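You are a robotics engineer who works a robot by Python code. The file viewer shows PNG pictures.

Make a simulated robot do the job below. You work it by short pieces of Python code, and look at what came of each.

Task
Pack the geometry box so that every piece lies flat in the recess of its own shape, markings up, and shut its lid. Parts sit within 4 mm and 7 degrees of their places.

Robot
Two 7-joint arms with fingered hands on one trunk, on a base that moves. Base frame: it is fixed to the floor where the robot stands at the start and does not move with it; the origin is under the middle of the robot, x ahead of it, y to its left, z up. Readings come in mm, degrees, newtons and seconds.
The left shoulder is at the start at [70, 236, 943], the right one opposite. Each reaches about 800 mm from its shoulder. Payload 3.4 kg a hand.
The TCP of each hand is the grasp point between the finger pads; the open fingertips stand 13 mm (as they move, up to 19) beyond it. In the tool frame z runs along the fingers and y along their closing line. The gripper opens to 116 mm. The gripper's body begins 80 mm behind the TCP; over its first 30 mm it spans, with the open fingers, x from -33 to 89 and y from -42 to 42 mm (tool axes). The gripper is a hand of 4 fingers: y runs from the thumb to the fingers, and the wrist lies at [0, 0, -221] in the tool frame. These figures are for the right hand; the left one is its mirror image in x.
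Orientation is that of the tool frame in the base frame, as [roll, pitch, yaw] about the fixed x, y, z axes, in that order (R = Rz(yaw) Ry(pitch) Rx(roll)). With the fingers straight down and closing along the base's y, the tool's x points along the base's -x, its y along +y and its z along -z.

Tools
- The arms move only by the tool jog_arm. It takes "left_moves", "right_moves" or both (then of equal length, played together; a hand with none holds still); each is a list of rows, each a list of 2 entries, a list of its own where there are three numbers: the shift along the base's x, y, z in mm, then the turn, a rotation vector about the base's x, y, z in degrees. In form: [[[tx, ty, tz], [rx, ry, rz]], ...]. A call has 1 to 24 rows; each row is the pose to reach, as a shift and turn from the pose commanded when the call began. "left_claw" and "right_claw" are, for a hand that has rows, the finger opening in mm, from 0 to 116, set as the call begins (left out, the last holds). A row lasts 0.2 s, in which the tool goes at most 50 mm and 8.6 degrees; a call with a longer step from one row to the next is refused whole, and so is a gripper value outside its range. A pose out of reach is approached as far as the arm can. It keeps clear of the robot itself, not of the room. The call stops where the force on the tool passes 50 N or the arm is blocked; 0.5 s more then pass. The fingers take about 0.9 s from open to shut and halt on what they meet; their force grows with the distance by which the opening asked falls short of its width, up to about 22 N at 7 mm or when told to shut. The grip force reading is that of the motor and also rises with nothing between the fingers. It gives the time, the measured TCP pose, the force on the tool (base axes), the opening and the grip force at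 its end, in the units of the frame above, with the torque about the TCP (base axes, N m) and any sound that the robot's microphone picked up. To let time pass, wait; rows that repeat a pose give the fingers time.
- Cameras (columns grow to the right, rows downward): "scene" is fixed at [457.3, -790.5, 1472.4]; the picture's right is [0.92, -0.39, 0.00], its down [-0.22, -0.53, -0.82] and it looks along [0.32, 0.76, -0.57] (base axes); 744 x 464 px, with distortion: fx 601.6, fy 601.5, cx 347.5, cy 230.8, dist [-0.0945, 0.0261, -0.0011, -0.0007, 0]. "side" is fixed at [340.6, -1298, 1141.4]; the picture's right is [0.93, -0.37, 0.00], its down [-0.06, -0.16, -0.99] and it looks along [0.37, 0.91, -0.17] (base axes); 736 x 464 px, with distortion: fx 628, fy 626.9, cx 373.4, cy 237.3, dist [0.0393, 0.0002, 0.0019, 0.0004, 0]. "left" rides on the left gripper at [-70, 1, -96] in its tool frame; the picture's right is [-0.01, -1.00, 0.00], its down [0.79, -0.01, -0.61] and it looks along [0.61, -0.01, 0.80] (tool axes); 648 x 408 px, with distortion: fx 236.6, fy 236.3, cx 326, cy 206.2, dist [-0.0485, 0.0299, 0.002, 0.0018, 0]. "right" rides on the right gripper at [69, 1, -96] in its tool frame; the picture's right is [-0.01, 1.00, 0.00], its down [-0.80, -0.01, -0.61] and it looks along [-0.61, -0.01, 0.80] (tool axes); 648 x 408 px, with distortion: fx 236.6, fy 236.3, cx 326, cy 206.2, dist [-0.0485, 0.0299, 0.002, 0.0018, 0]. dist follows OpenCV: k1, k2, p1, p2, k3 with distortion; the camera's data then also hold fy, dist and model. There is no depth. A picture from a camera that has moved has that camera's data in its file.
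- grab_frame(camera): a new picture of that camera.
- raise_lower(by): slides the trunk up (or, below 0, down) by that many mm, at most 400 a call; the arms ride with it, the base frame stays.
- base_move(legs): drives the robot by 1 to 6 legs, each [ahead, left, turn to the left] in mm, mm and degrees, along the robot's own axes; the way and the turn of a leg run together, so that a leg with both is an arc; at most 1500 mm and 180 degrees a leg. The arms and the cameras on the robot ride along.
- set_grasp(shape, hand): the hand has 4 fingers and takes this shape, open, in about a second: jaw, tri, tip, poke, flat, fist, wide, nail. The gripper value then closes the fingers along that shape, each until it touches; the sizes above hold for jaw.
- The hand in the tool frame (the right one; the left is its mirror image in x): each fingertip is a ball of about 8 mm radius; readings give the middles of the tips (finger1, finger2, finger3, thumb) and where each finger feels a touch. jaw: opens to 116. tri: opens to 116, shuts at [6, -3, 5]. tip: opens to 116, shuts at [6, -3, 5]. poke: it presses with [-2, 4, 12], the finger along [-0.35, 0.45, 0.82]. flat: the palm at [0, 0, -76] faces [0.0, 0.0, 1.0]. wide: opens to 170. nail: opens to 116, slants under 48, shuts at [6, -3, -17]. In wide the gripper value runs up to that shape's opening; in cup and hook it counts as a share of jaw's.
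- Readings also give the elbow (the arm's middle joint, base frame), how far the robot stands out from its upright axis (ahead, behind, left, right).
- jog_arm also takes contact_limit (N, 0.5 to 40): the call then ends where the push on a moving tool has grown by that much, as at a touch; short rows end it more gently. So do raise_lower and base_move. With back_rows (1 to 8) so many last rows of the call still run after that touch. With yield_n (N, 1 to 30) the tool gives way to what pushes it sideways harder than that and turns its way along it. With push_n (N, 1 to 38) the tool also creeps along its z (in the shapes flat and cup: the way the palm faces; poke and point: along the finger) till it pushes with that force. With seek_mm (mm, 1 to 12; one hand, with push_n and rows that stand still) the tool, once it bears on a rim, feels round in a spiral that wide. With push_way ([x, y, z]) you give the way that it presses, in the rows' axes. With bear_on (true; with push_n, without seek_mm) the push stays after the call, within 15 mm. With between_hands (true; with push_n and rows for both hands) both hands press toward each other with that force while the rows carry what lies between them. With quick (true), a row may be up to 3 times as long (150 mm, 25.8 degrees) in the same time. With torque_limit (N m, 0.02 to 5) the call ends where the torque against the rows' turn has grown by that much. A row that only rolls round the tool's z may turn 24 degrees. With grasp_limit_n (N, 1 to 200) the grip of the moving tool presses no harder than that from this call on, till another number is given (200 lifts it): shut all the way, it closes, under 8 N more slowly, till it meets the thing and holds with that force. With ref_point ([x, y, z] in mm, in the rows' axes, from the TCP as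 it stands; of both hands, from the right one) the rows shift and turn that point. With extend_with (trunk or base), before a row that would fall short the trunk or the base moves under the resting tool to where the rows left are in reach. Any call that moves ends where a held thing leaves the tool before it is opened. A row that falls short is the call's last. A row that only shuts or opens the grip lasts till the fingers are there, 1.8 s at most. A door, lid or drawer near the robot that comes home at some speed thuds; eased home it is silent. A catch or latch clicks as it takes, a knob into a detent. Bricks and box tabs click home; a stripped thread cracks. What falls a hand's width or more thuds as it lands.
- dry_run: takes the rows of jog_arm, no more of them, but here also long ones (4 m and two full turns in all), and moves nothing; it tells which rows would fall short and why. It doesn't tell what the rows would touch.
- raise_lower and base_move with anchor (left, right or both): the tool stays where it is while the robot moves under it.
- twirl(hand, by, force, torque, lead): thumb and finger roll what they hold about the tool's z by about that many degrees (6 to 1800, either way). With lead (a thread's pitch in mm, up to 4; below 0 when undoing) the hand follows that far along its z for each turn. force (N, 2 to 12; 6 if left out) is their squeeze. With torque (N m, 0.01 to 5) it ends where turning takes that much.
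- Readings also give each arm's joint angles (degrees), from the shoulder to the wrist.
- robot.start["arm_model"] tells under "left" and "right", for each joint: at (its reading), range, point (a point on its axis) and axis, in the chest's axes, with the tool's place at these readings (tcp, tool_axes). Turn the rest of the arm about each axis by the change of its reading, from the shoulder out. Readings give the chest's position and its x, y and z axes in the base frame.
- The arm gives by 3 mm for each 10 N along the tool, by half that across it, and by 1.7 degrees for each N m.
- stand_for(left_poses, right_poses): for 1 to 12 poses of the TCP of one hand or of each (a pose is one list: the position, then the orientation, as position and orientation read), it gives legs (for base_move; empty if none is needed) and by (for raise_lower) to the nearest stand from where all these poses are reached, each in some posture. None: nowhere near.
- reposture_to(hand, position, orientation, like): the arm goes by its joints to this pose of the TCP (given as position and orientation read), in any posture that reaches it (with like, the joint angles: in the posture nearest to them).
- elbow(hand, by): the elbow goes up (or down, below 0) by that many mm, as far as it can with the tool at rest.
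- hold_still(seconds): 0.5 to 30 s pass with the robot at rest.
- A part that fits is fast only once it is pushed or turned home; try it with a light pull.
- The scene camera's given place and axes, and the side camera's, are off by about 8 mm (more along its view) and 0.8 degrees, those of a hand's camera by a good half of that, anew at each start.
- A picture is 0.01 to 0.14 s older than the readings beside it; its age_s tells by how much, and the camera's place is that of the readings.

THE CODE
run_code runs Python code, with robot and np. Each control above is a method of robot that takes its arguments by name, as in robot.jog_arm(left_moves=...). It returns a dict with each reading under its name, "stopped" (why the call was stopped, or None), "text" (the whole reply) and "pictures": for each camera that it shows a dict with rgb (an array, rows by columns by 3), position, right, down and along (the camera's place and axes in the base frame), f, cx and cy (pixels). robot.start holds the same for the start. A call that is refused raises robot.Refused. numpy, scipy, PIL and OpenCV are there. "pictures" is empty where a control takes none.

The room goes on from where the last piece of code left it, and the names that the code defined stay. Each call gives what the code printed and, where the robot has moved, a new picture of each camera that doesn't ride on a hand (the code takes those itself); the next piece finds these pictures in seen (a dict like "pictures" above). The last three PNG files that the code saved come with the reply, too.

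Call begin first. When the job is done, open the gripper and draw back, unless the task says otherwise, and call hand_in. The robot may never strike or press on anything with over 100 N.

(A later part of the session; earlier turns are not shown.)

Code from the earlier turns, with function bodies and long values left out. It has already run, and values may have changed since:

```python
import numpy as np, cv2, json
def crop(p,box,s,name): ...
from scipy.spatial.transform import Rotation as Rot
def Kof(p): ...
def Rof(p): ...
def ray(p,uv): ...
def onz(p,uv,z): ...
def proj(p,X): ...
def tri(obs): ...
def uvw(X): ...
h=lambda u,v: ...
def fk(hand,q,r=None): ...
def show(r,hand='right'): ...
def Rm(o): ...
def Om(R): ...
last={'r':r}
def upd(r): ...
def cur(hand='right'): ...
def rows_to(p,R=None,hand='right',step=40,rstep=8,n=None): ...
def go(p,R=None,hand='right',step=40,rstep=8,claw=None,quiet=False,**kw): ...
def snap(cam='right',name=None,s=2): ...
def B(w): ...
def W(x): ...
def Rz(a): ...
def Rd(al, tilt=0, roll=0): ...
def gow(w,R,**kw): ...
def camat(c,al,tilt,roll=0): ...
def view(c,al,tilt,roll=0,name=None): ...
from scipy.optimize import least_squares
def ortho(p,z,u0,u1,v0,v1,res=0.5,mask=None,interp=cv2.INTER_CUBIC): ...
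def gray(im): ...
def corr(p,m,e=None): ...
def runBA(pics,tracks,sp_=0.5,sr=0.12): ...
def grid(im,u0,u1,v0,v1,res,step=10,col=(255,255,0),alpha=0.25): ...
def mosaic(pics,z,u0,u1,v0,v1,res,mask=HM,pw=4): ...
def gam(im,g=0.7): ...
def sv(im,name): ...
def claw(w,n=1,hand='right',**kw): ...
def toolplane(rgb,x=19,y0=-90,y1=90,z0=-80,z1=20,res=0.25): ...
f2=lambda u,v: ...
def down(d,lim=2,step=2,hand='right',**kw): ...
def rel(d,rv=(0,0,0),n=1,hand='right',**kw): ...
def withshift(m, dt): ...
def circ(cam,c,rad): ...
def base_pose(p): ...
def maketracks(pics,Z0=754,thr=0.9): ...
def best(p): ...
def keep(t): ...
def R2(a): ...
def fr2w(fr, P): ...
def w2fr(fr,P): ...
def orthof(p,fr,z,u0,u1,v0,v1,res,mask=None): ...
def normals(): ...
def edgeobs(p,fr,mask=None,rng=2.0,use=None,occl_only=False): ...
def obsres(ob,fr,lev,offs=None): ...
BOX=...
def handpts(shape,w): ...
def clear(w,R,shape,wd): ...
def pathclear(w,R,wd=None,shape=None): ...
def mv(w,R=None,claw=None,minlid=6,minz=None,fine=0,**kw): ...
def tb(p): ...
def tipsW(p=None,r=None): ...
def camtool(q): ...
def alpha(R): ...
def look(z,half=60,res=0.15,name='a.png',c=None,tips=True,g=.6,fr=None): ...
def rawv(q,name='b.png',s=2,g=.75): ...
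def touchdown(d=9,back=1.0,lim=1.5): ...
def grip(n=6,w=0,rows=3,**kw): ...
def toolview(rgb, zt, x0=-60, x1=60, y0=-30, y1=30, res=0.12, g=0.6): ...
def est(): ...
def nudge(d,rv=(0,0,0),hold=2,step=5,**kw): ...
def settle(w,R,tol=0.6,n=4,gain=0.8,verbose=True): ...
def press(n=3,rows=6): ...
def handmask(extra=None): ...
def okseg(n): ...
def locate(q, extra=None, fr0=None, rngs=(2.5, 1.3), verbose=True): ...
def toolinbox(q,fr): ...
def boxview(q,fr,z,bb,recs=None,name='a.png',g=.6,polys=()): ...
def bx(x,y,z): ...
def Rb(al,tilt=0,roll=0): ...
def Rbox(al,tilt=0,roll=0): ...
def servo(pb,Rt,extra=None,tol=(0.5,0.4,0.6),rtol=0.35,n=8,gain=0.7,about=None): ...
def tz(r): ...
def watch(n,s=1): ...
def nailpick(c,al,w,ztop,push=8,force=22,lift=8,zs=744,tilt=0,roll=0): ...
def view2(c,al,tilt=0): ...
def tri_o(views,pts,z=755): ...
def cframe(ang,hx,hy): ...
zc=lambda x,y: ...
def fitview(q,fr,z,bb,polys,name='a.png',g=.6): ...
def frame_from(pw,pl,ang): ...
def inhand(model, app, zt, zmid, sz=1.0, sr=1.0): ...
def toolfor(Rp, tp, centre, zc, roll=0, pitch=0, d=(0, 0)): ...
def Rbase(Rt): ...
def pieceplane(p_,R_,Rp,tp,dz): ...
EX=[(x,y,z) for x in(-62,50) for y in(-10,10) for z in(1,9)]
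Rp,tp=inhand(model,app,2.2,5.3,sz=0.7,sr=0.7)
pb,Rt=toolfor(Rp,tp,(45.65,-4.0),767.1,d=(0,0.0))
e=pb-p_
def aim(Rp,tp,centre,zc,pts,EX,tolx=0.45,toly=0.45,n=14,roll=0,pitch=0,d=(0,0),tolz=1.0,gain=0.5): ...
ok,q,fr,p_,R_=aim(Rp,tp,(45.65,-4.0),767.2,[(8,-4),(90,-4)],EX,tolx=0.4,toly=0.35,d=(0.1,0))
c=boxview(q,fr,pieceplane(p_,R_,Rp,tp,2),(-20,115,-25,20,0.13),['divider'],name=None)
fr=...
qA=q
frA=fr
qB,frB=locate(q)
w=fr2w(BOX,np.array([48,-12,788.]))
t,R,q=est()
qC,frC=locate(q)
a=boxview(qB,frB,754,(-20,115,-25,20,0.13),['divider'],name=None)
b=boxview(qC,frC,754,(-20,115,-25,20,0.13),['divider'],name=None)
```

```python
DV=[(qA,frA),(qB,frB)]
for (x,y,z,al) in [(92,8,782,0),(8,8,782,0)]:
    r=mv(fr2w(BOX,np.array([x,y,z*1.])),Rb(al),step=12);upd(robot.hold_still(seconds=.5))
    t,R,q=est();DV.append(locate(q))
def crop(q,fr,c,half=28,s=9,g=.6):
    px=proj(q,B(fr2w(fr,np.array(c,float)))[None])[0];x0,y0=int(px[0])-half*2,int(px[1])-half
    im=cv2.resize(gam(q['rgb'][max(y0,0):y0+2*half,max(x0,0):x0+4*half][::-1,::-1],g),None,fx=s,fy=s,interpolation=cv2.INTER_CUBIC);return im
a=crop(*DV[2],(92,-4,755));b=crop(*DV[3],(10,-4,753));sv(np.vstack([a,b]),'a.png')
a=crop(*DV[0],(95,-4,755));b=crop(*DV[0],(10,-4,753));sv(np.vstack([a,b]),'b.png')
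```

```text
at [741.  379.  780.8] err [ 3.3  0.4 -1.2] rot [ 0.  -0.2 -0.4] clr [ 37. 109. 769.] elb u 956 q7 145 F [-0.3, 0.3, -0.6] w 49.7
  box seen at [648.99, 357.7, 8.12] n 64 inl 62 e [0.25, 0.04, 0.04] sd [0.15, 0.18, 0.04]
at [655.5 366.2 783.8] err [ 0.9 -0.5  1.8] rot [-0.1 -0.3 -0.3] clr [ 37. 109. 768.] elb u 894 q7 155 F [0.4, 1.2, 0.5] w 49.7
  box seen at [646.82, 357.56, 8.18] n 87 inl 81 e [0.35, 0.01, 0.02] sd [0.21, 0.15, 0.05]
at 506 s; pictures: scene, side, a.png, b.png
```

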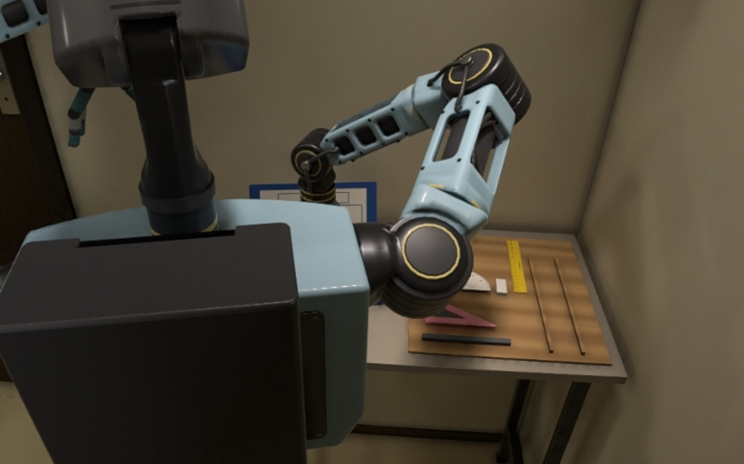

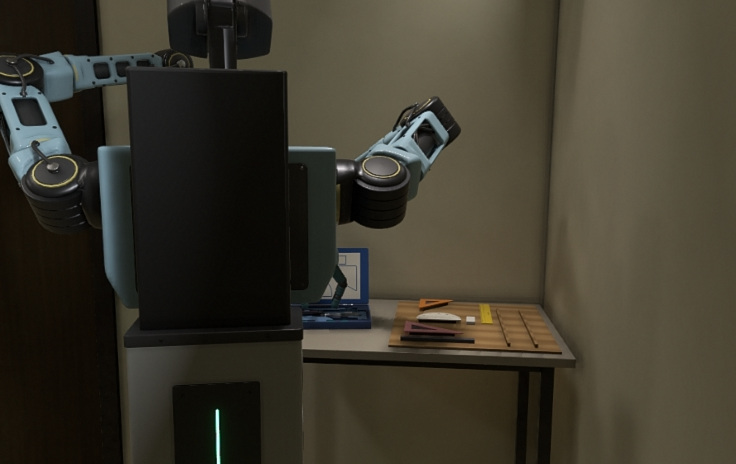

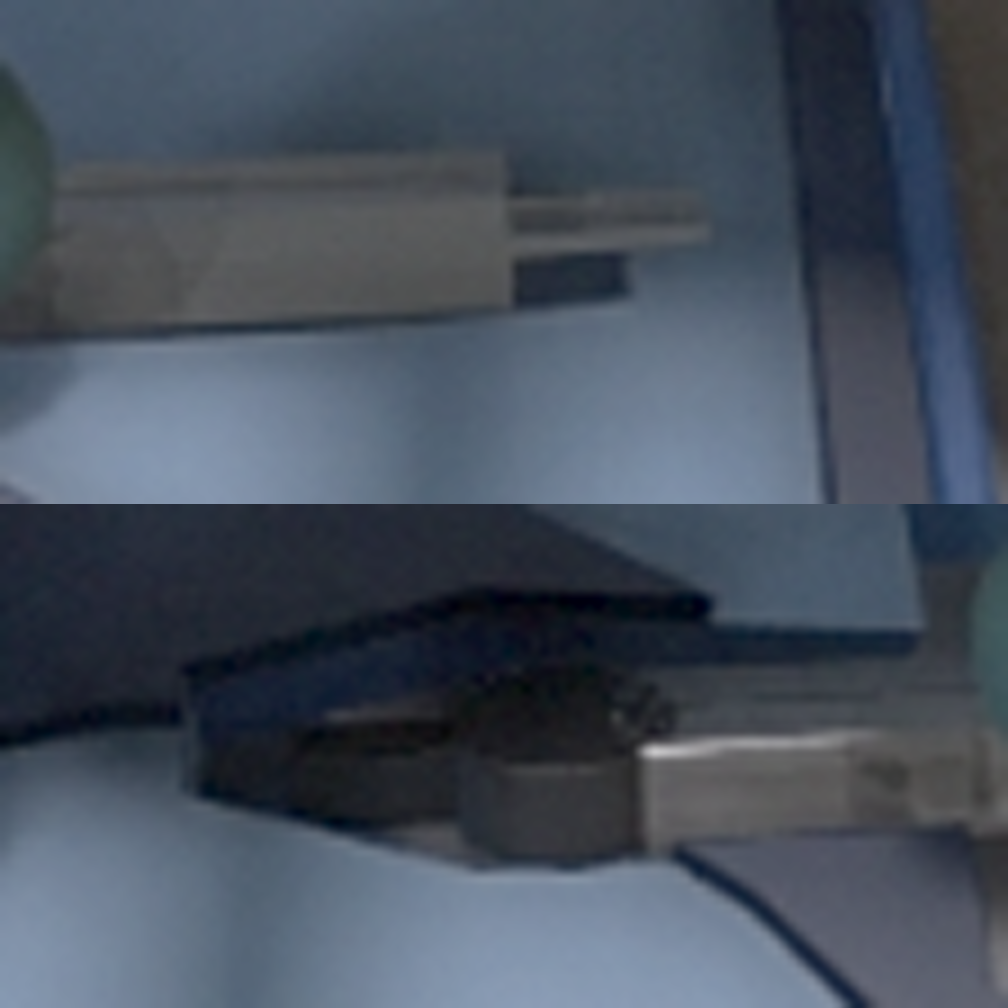

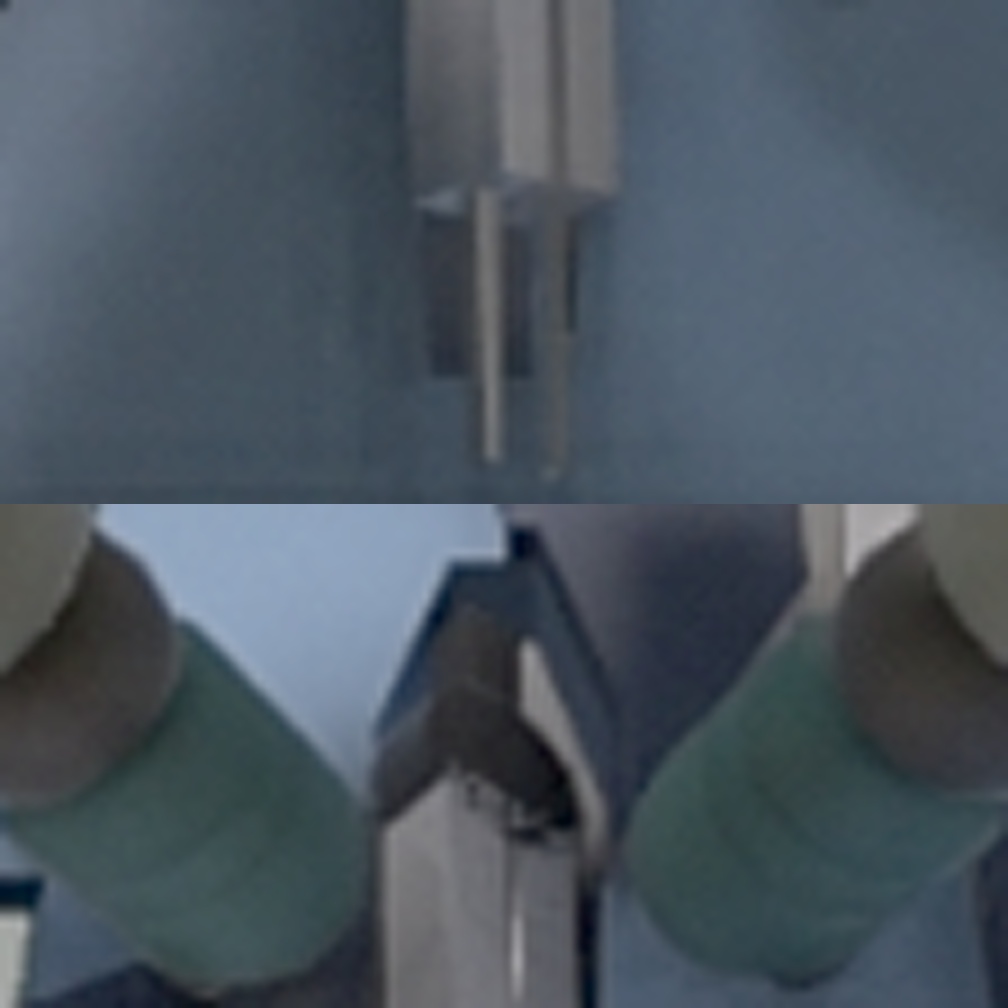

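```python
def croppx(q,fr,c,p,half=28,s=9):
    px=proj(q,B(fr2w(fr,np.array(c,float)))[None])[0];x0,y0=int(px[0])-half*2,int(px[1])-half
    return np.array([x0+4*half-1-((p[0]+.5)/s-.5),y0+2*half-1-((p[1]+.5)/s-.5)])
def rayb(q,fr,px):
    # ray in the box frame
    o=W(q['position']);
    f=lambda x:(proj(q,B([x[0],x[1],755.])[None])[0]-px)
    x=least_squares(f,fr2w(fr,np.array([40,0,755.]))[:2]).x
    o=w2fr(fr,o);p=w2fr(fr,np.r_[x,755.]);d=p-o;return o,d/np.linalg.norm(d)
def trib(obs):
    A=np.zeros((3,3));b=np.zeros(3);rs=[rayb(*o) for o in obs]
    for o,d in rs: M=np.eye(3)-np.outer(d,d);A+=M;b+=M@o
    X=np.linalg.solve(A,b);return X.round(2),round(max(np.linalg.norm(np.cross(X-o,d)) for o,d in rs),2)
for n,p2,p0 in [('needle -y',(712,232),(492,463)),('needle +y',(702,196),(553,477)),('ridge',(508,196),(502,172)),('bottom -y',(513,305),(413,207)),('top +y',(503,150),(617,192)),('recess corner -y',(631,297),(430,377))]:
    print(n,trib([(*DV[2],croppx(*DV[2],(92,-4,755),p2)),(*DV[0],croppx(*DV[0],(95,-4,755),p0))]))
for n,p2,p0 in [('ridge head',(641,748-504),(455,765-504))]:
    print(n,trib([(*DV[3],croppx(*DV[3],(10,-4,753),p2)),(*DV[0],croppx(*DV[0],(10,-4,753),p0))]))
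```

```text
needle -y (array([105. ,  -3.9, 756.6]), np.float64(0.18))
needle +y (array([105.1,  -0.9, 755.1]), np.float64(0.17))
ridge (array([ 93. ,  -3.5, 760.6]), np.float64(0.06))
bottom -y (array([ 93.3,  -7.9, 754.9]), np.float64(0.07))
top +y (array([ 92.7,   2.1, 755.8]), np.float64(0.0))
recess corner -y (array([100.6,  -6.8, 753.3]), np.float64(0.21))
ridge head (array([ 18.4,  -6.9, 759.5]), np.float64(0.35))
at 506 s; pictures: none, as the robot has not moved
```

```python
r=mv(fr2w(BOX,np.array([70,0,795.])),Rb(45),step=15,rstep=7)
r=mv(fr2w(BOX,np.array([121,7.3,790.])),Rb(90),step=12,rstep=7,claw=6,grasp_limit_n=5)
r=claw(6,3);print(r['right_fingertips'])
q,fr,p_,R_=servo((121.5,7.3,777),Rbox(90),None,tol=(0.7,0.6,0.7),rtol=0.6,n=4)
rawv(q)
```

```text
at [716.2 368.  793.5] err [-0.9  0.4 -1.5] rot [-0.1  0.3  0.3] clr [ 33. 121. 771.] elb u 959 q7 104 F [-0.6, -0.6, 0.7] w 49.9
at [766.1 383.3 791.3] err [-0.4  1.2  1.3] rot [ 0.  -0.1  0.1] clr [ 24. 107. 777.] elb u 983 q7 51 F [-0.6, -0.2, -0.9] w 9.1
[[18.7, 9.9, 4.3], [-19.0, 11.8, 4.6], [-18.0, -11.3, 4.4], [19.4, -10.4, 4.4]]
  box seen at [648.4, 358.61, 7.76] n 6 inl 6 e [0.1, 0.01, 0.03] sd [0.36, 0.31, 0.19]
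  servo [119.9   8.8 791. ] e [1.56, -1.51, -14.02] er [-0.05, 0.11, -0.51] F [-0.2, -0.4, -0.2]
  servo [120.7   5.1 777.5] e [0.75, 2.19, -0.45] er [0.04, 0.15, 0.17] F [-0.5, 0.0, 0.7]
  servo [121.    6.7 777. ] e [0.46, 0.57, -0.02] er [0.03, 0.19, 0.56] F [0.9, -0.1, -0.8]
at 512 s; pictures: scene, side, b.png
```

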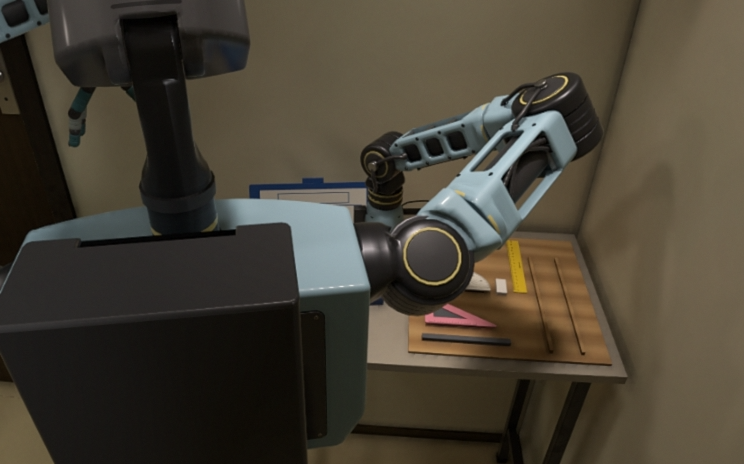

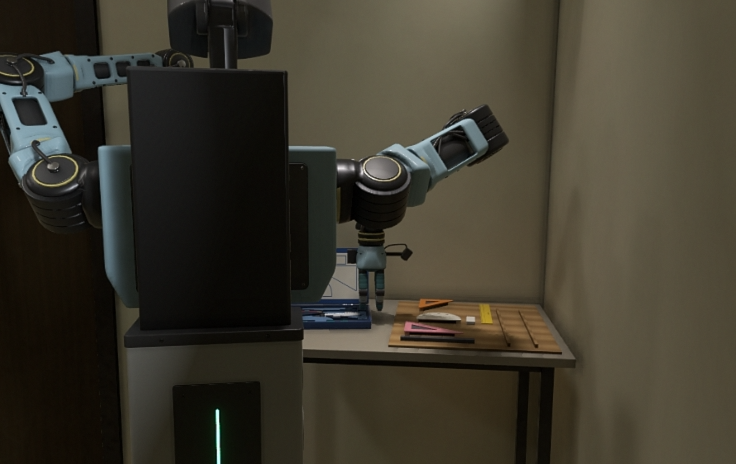

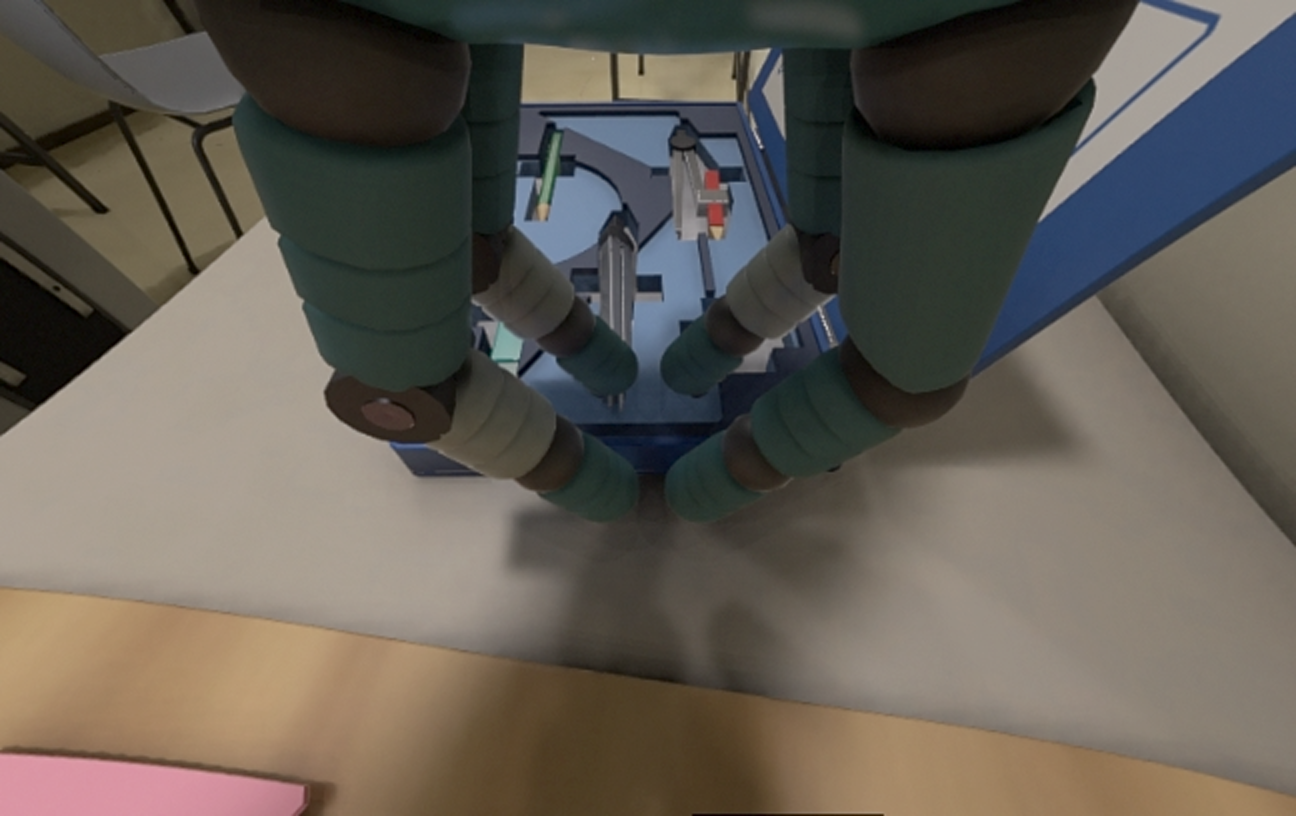

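```python
q,fr,p_,R_=servo((121.0,8.4,771.4),Rbox(90),None,tol=(0.9,0.6,0.5),rtol=0.7,n=5)
ims=[]
def dview(q,fr,z=755): return boxview(q,fr,z,(-20,115,-18,10,0.13),['divider'],name=None)
ims.append(dview(q,fr))
ex=Rz(BOX[2])@np.array([1.,0,0])
for k in range(4):
    r=nudge(-ex*2.0,hold=1,step=1)
    t,R,q=est();q,fr=locate(q,verbose=False);p_,R_=toolinbox(q,fr);print(p_,fr.round(2),r['right_ft_force'],r.get('right_touch'))
    ims.append(dview(q,fr))
sv(np.vstack(ims),'a.png');rawv(q)
```

```text
box seen at [648.68, 357.34, 8.3] n 7 inl 6 e [-0.01, 0.0, -0.01] sd [0.31, 0.67, 0.64]
  servo [121.1   6.8 777.1] e [-0.09, 1.57, -5.65] er [0.03, 0.19, 0.5] F [0.9, -0.1, -0.8]
  servo [121.7   8.8 771.2] e [-0.68, -0.38, 0.25] er [0.14, -0.48, -0.02] F [-0.5, 0.2, -0.3]
[119.6   9.3 771.4] [648.6 357.3   8. ] [0.3, 0.1, -0.7] None
[117.7  10.5 771.6] [647.8 356.5   8.2] [-0.1, 1.3, 0.4] None
[115.9  10.3 771.9] [648.3 357.    8.2] [0.2, 0.1, -0.6] None
[113.   11.1 771.6] [648.8 357.4   7.7] [0.0, -0.4, -0.6] None
at 517 s; pictures: scene, side, a.png, b.png
```

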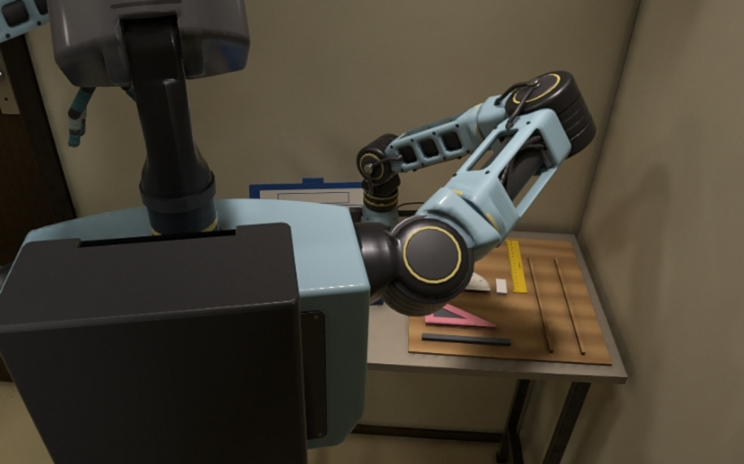

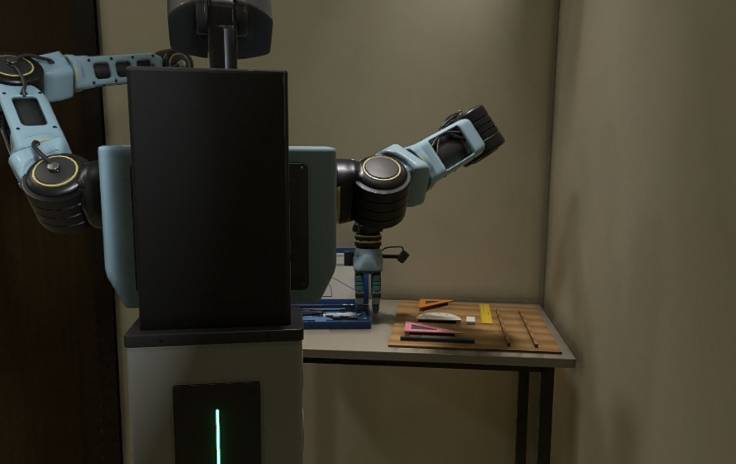

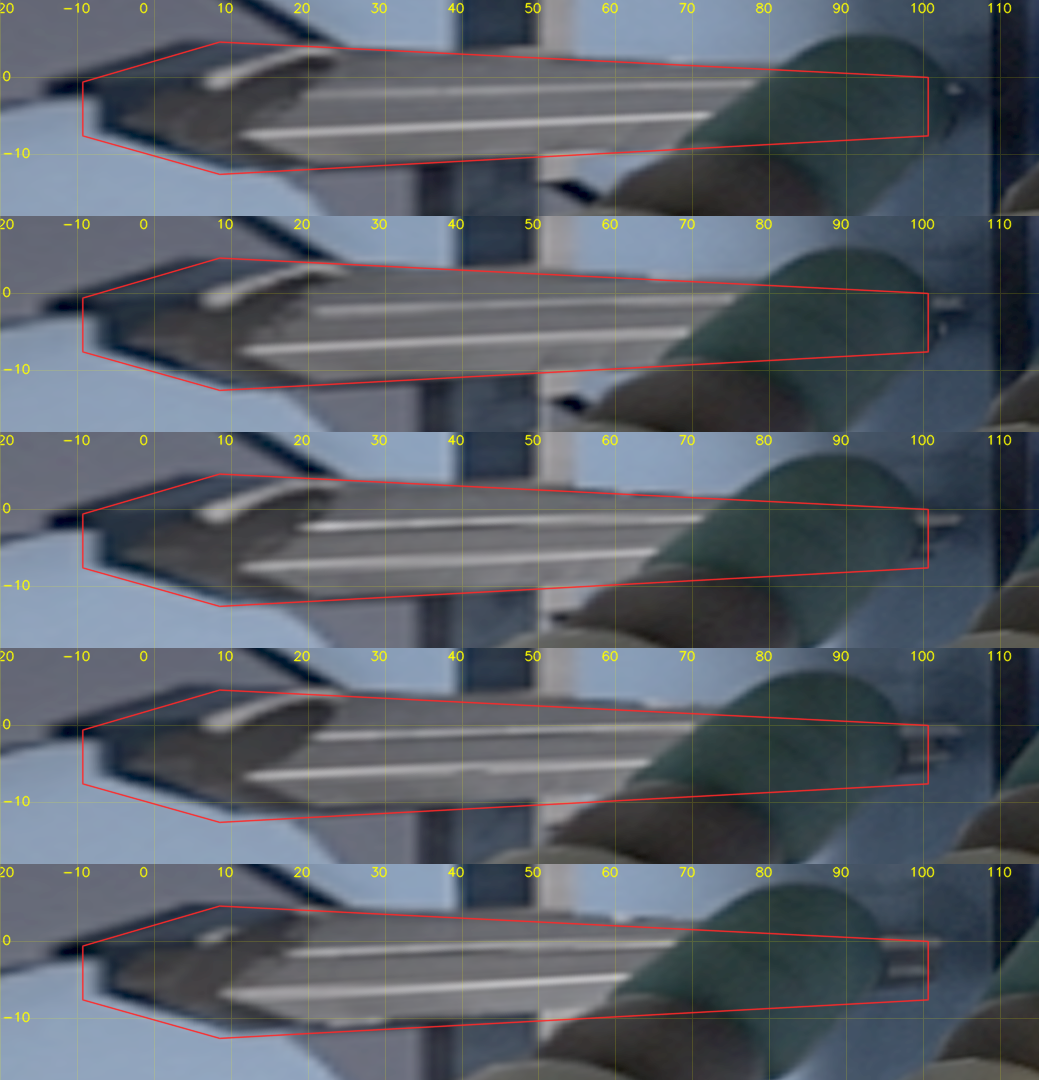

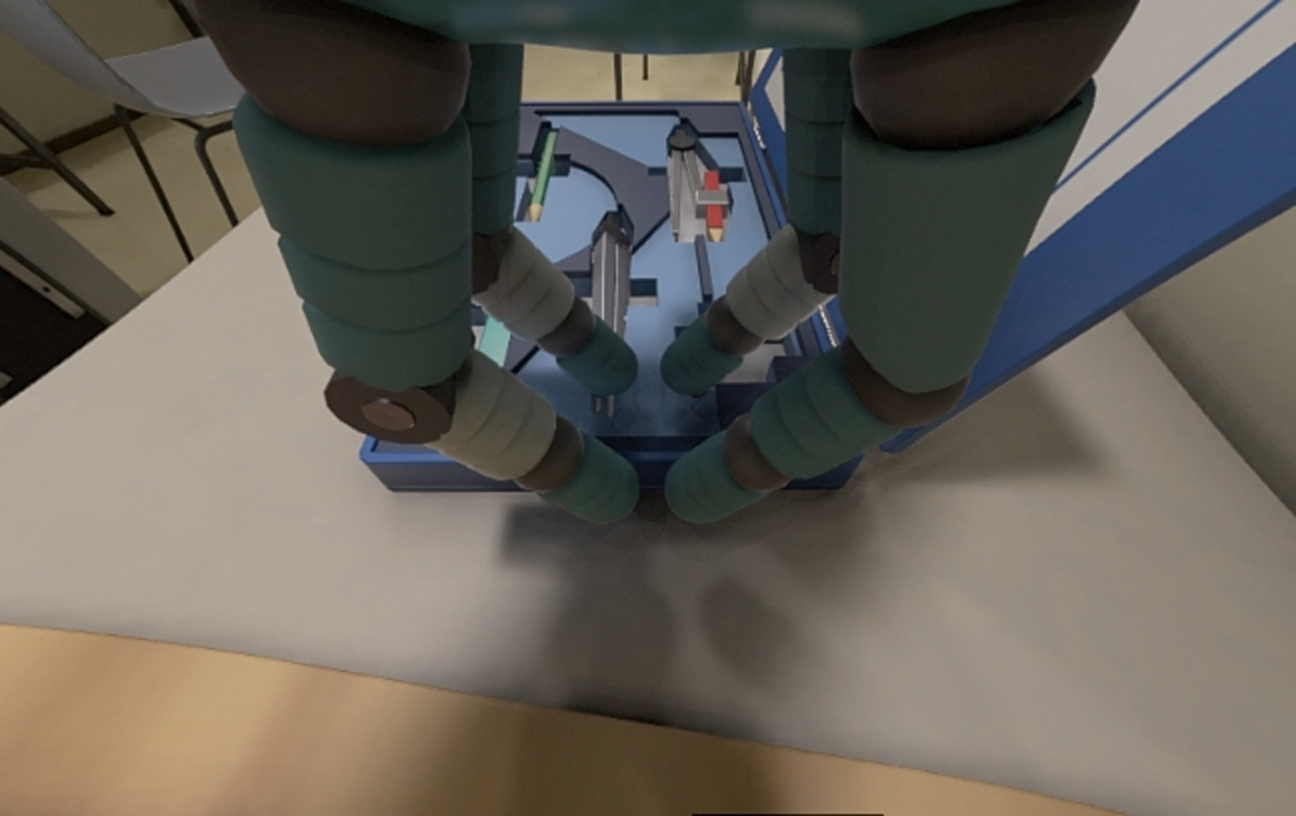

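```python
ey=Rz(BOX[2])@np.array([0,1.,0]);ims=[]
for k in range(3):
    r=nudge(-ex*1.2-ey*0.7+[0,0,-0.2],hold=1,step=1)
    t,R,q=est();q,fr=locate(q,verbose=False);p_,R_=toolinbox(q,fr);print(p_,fr.round(2),r['right_ft_force'],r.get('right_touch'))
    ims.append(dview(q,fr))
    if p_[0]<110.7: break
sv(np.vstack(ims),'a.png');sv(crop(q,fr,(55,-4,755),half=60,s=4),'b.png')
```

```text
[111.9  10.5 770.7] [648.6 357.6   7.8] [-0.5, -1.1, 0.1] None
[110.8   9.  771.3] [649.  357.4   8.2] [-0.2, -0.4, 0.3] None
[109.2   7.  771.1] [648.5 358.    8.1] [0.2, -0.2, 0.5] None
at 519 s; pictures: scene, side, a.png, b.png
```

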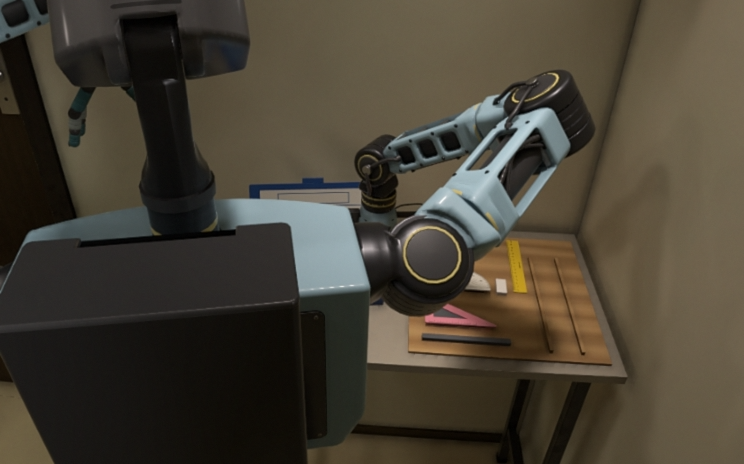

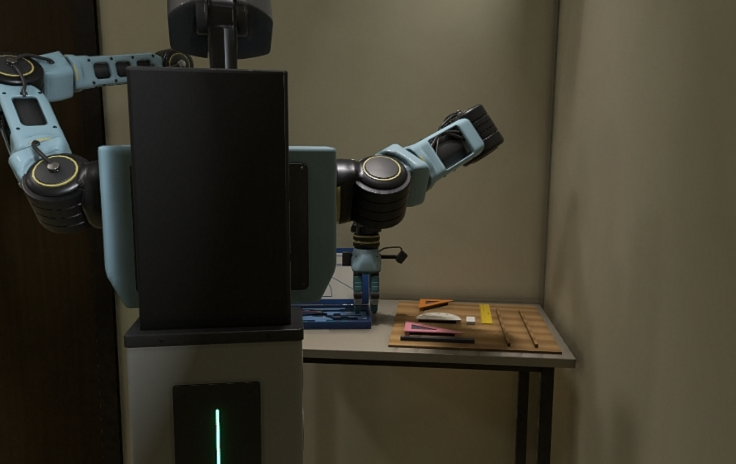

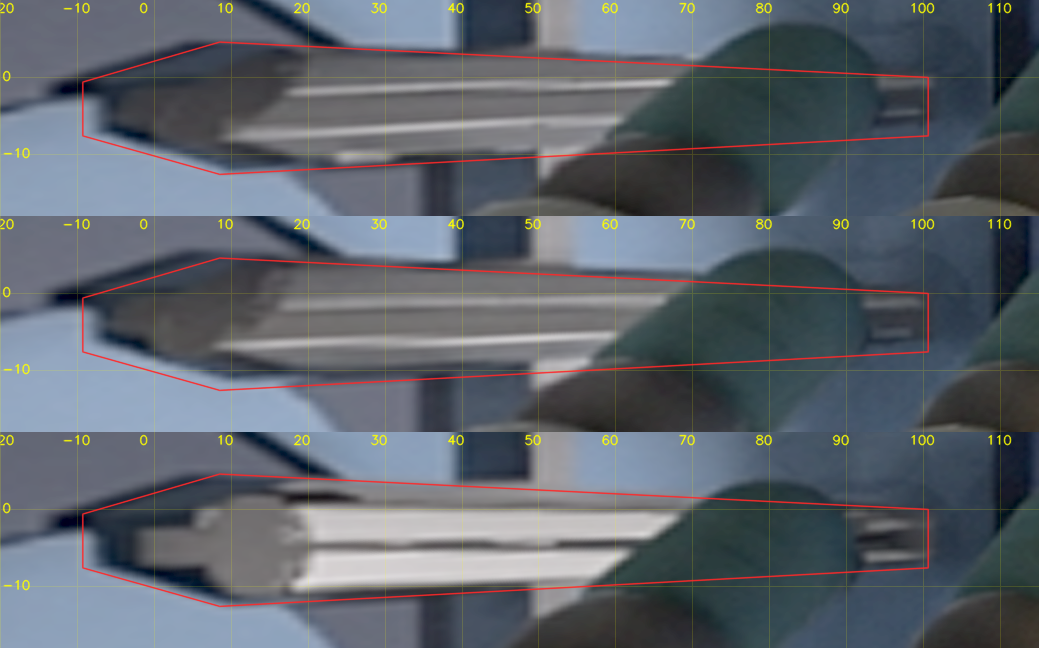

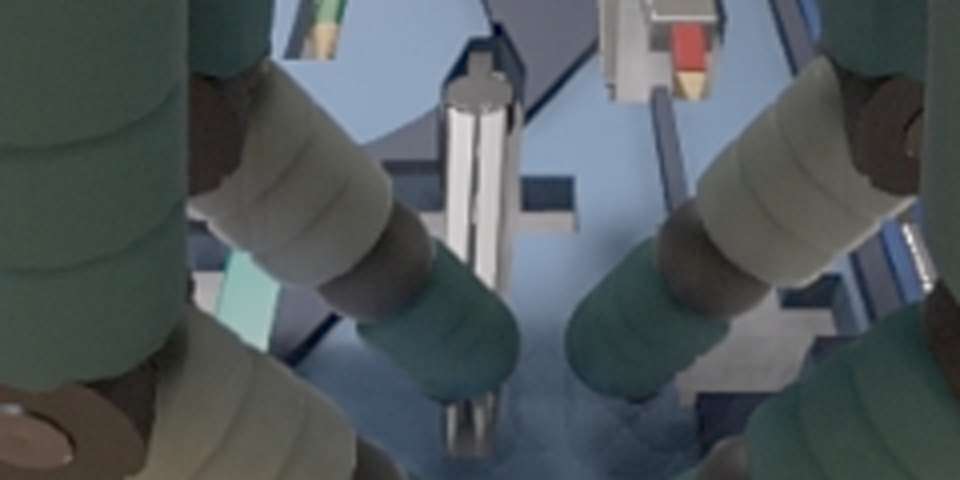

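```python
r=rel((0,0,15),n=2)
r=mv(fr2w(BOX,np.array([40,-4,788.])),Rb(90),step=15,claw=50);upd(robot.hold_still(seconds=.5))
t,R,q=est();qB,frB=locate(q)
r=mv(fr2w(BOX,np.array([72,8,788.])),Rb(0),step=10,rstep=7,claw=80);upd(robot.hold_still(seconds=.5))
t,R,q=est();qC,frC=locate(q)
a=boxview(qB,frB,753,(-20,115,-25,60,0.13),['divider','eraser'],name=None);b=boxview(qC,frC,753,(-20,115,-25,60,0.13),['divider','eraser'],name=None);sv(np.vstack([a,b]),'a.png');rawv(qB,'b.png');rawv(qC,'c.png')
```

```text
rel: None [756.9 379.4 783. ] F [0.2, -0.3, 0.1] w 6.3 g 0.0 
at [686.4 359.6 791.1] err [-1.5  0.1  3.1] rot [-0.1 -0.3  0. ] clr [ 23. 109. 770.] elb u 926 q7 64 F [0.0, 0.1, -0.5] w 49.5
  box seen at [648.3, 357.98, 8.1] n 52 inl 50 e [-0.13, -0.01, 0.02] sd [0.16, 0.2, 0.04]
at [717.4 376.  787. ] err [-0.5  0.2 -1. ] rot [-0.4 -0.2 -0.2] clr [ 17. 112. 775.] elb u 933 q7 146 F [0.2, 0.4, 0.7] w 79.7
  box seen at [648.01, 357.78, 8.17] n 91 inl 88 e [0.09, 0.06, -0.02] sd [0.15, 0.2, 0.04]
at 525 s; pictures: scene, side, a.png, b.png, c.png
```

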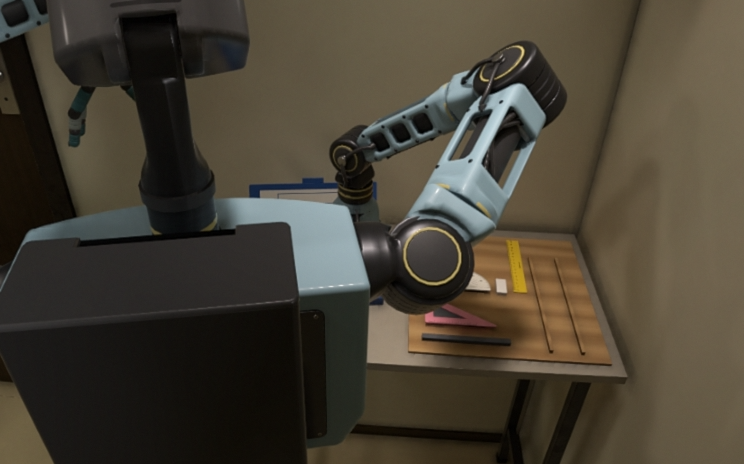

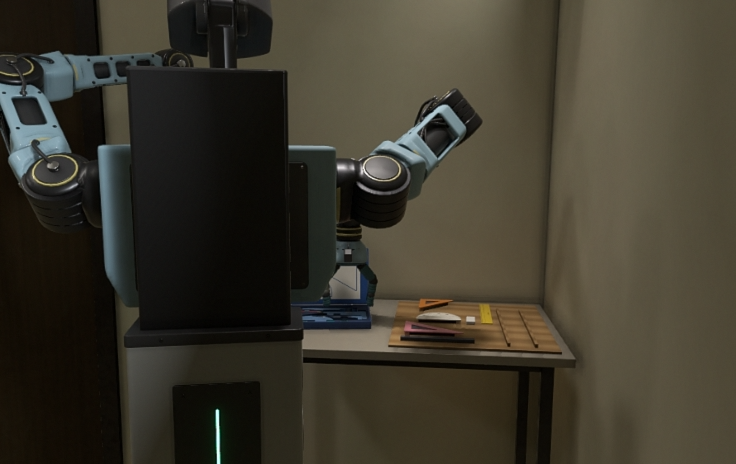

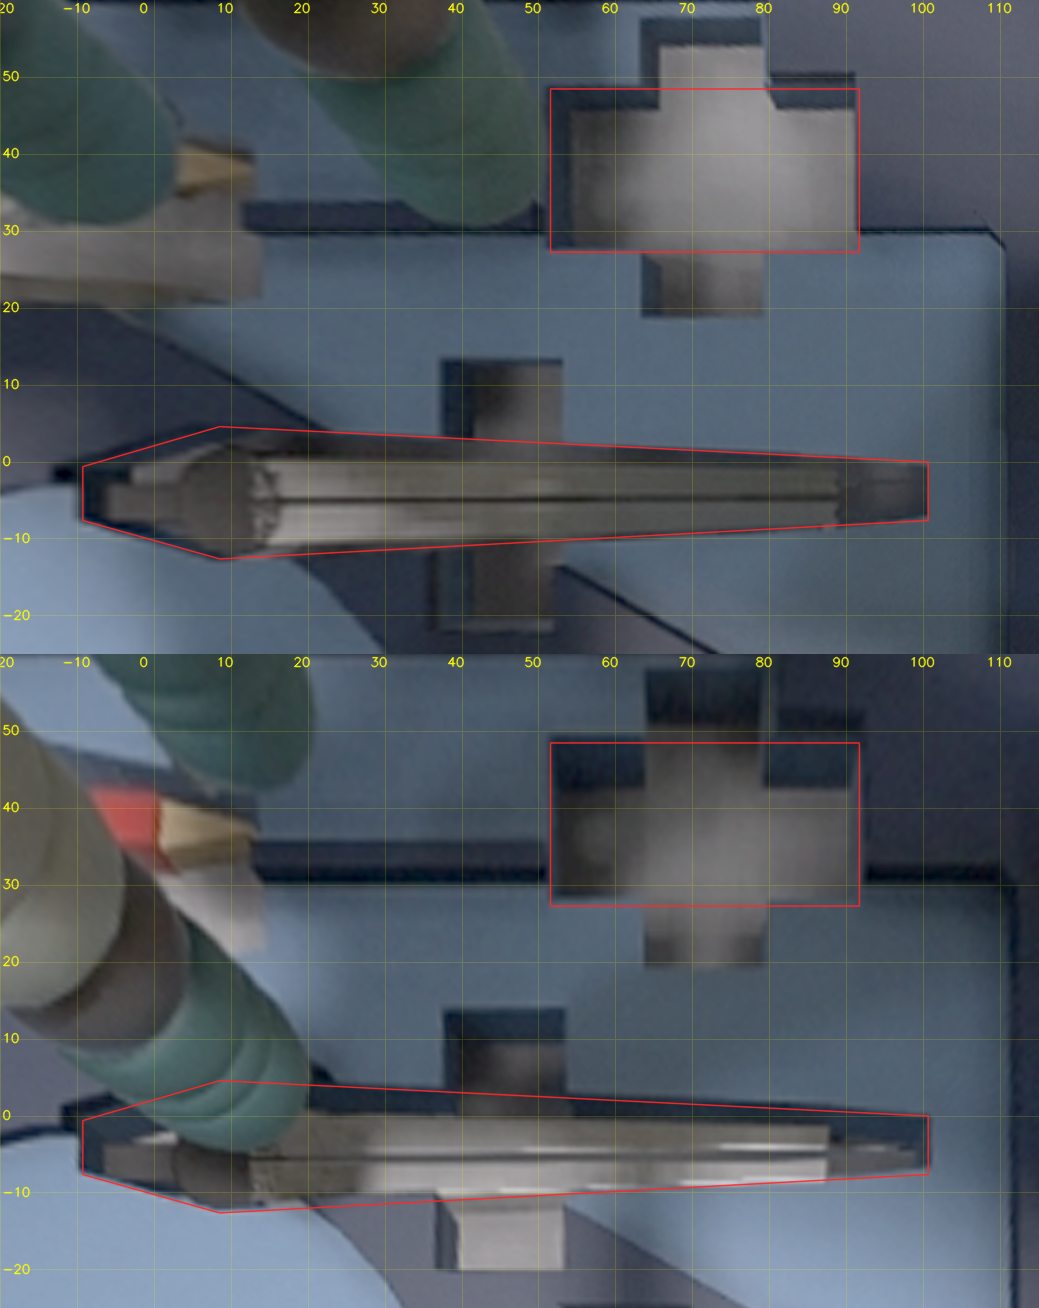

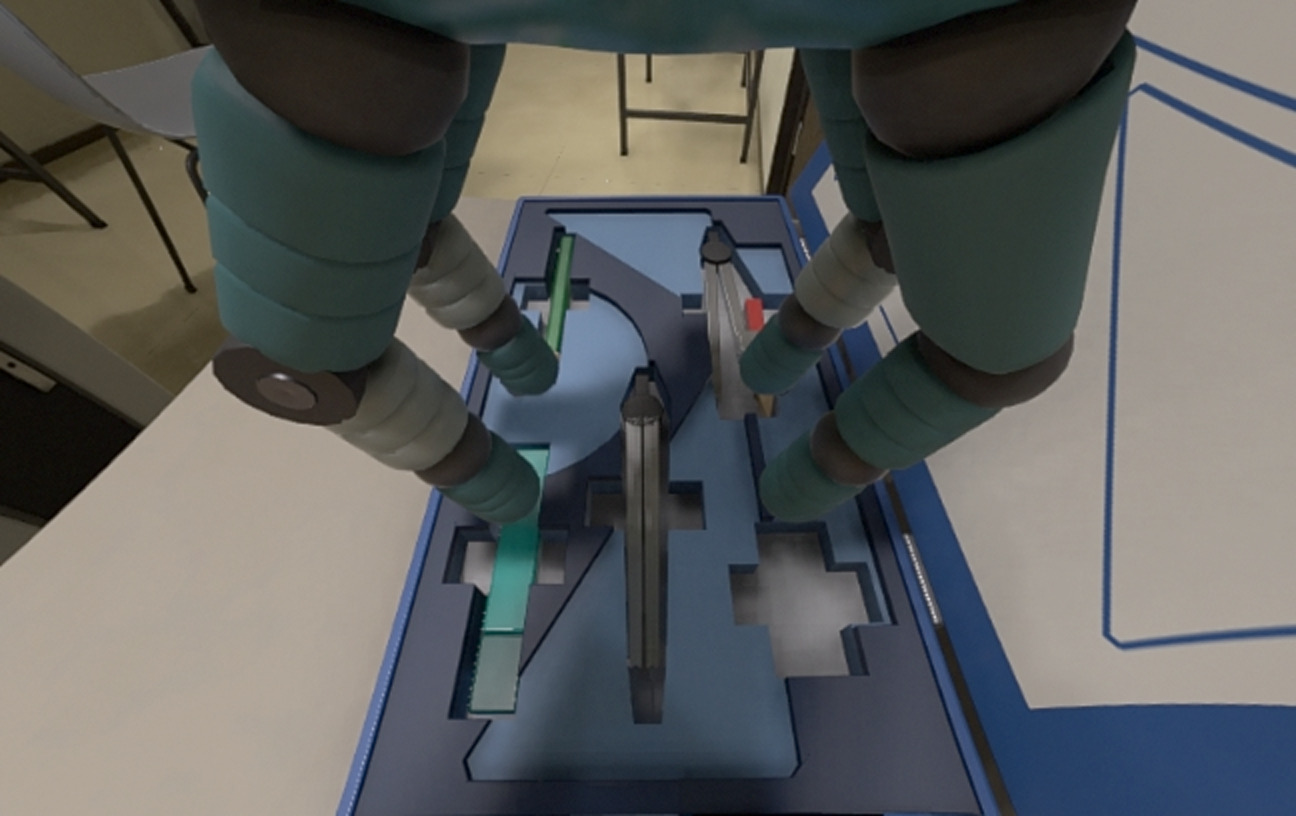

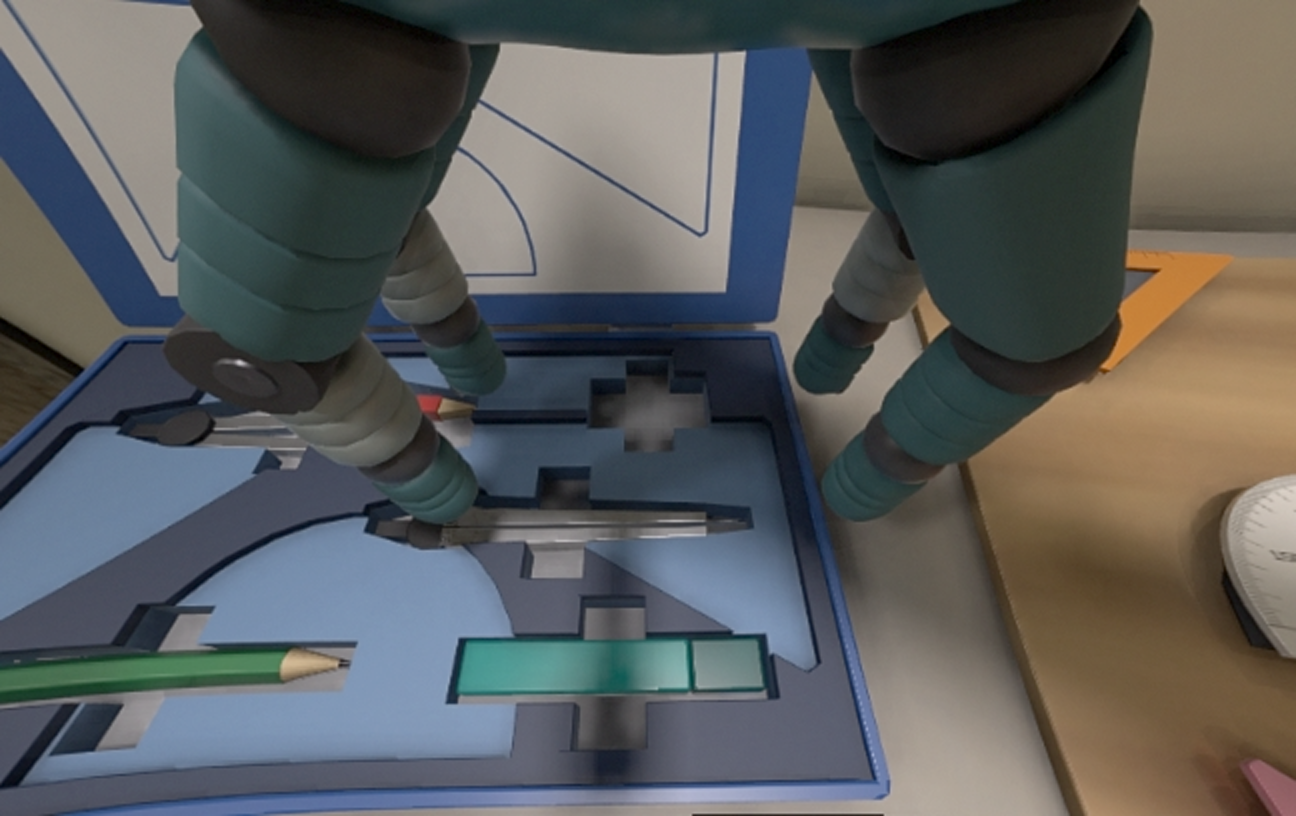

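```python
r=mv((800,340,815),Rd(30),step=25,rstep=7)
r=mv((1007.6,367.7,800),Rd(87.2,6),step=25,rstep=7)
r=upd(robot.set_grasp(shape='nail',hand='right'))
r=claw(44,5);print(r['right_fingertips'])
r=mv((1008.5,367,768),Rd(87.2,6),step=10)
upd(robot.hold_still(seconds=.5))
q=look(754.2,half=50,res=0.12,c=(1000,367));rawv(q)
```

```text
at [798.9 341.1 817.1] err [-1.1  1.1  2.1] rot [0.2 0.1 0.3] clr [ 39. 111. 774.] elb u 1026 q7 119 F [-0.3, -0.4, 0.2] w 79.8
at [1007.2  368.3  799.3] err [-0.4  0.6 -0.7] rot [-0.1  0.  -0.4] clr [ 98.  69. 785.] elb u 1071 q7 29 F [0.0, -0.5, -0.8] w 79.8
[[19.4, 27.4, -15.4], [-19.3, 27.2, -15.0], [-18.2, -28.5, -15.1], [18.6, -27.0, -15.1]]
at [1011.2  367.2  768. ] err [2.7 0.2 0. ] rot [0.2 0.3 0.2] clr [203.  68. 771.] elb u 1072 q7 29 F [-0.5, 0.1, -0.4] w 43.3
tool by camera [1011.4  367.   767.8] alpha 87.38
at 536 s; pictures: scene, side, a.png, b.png
```

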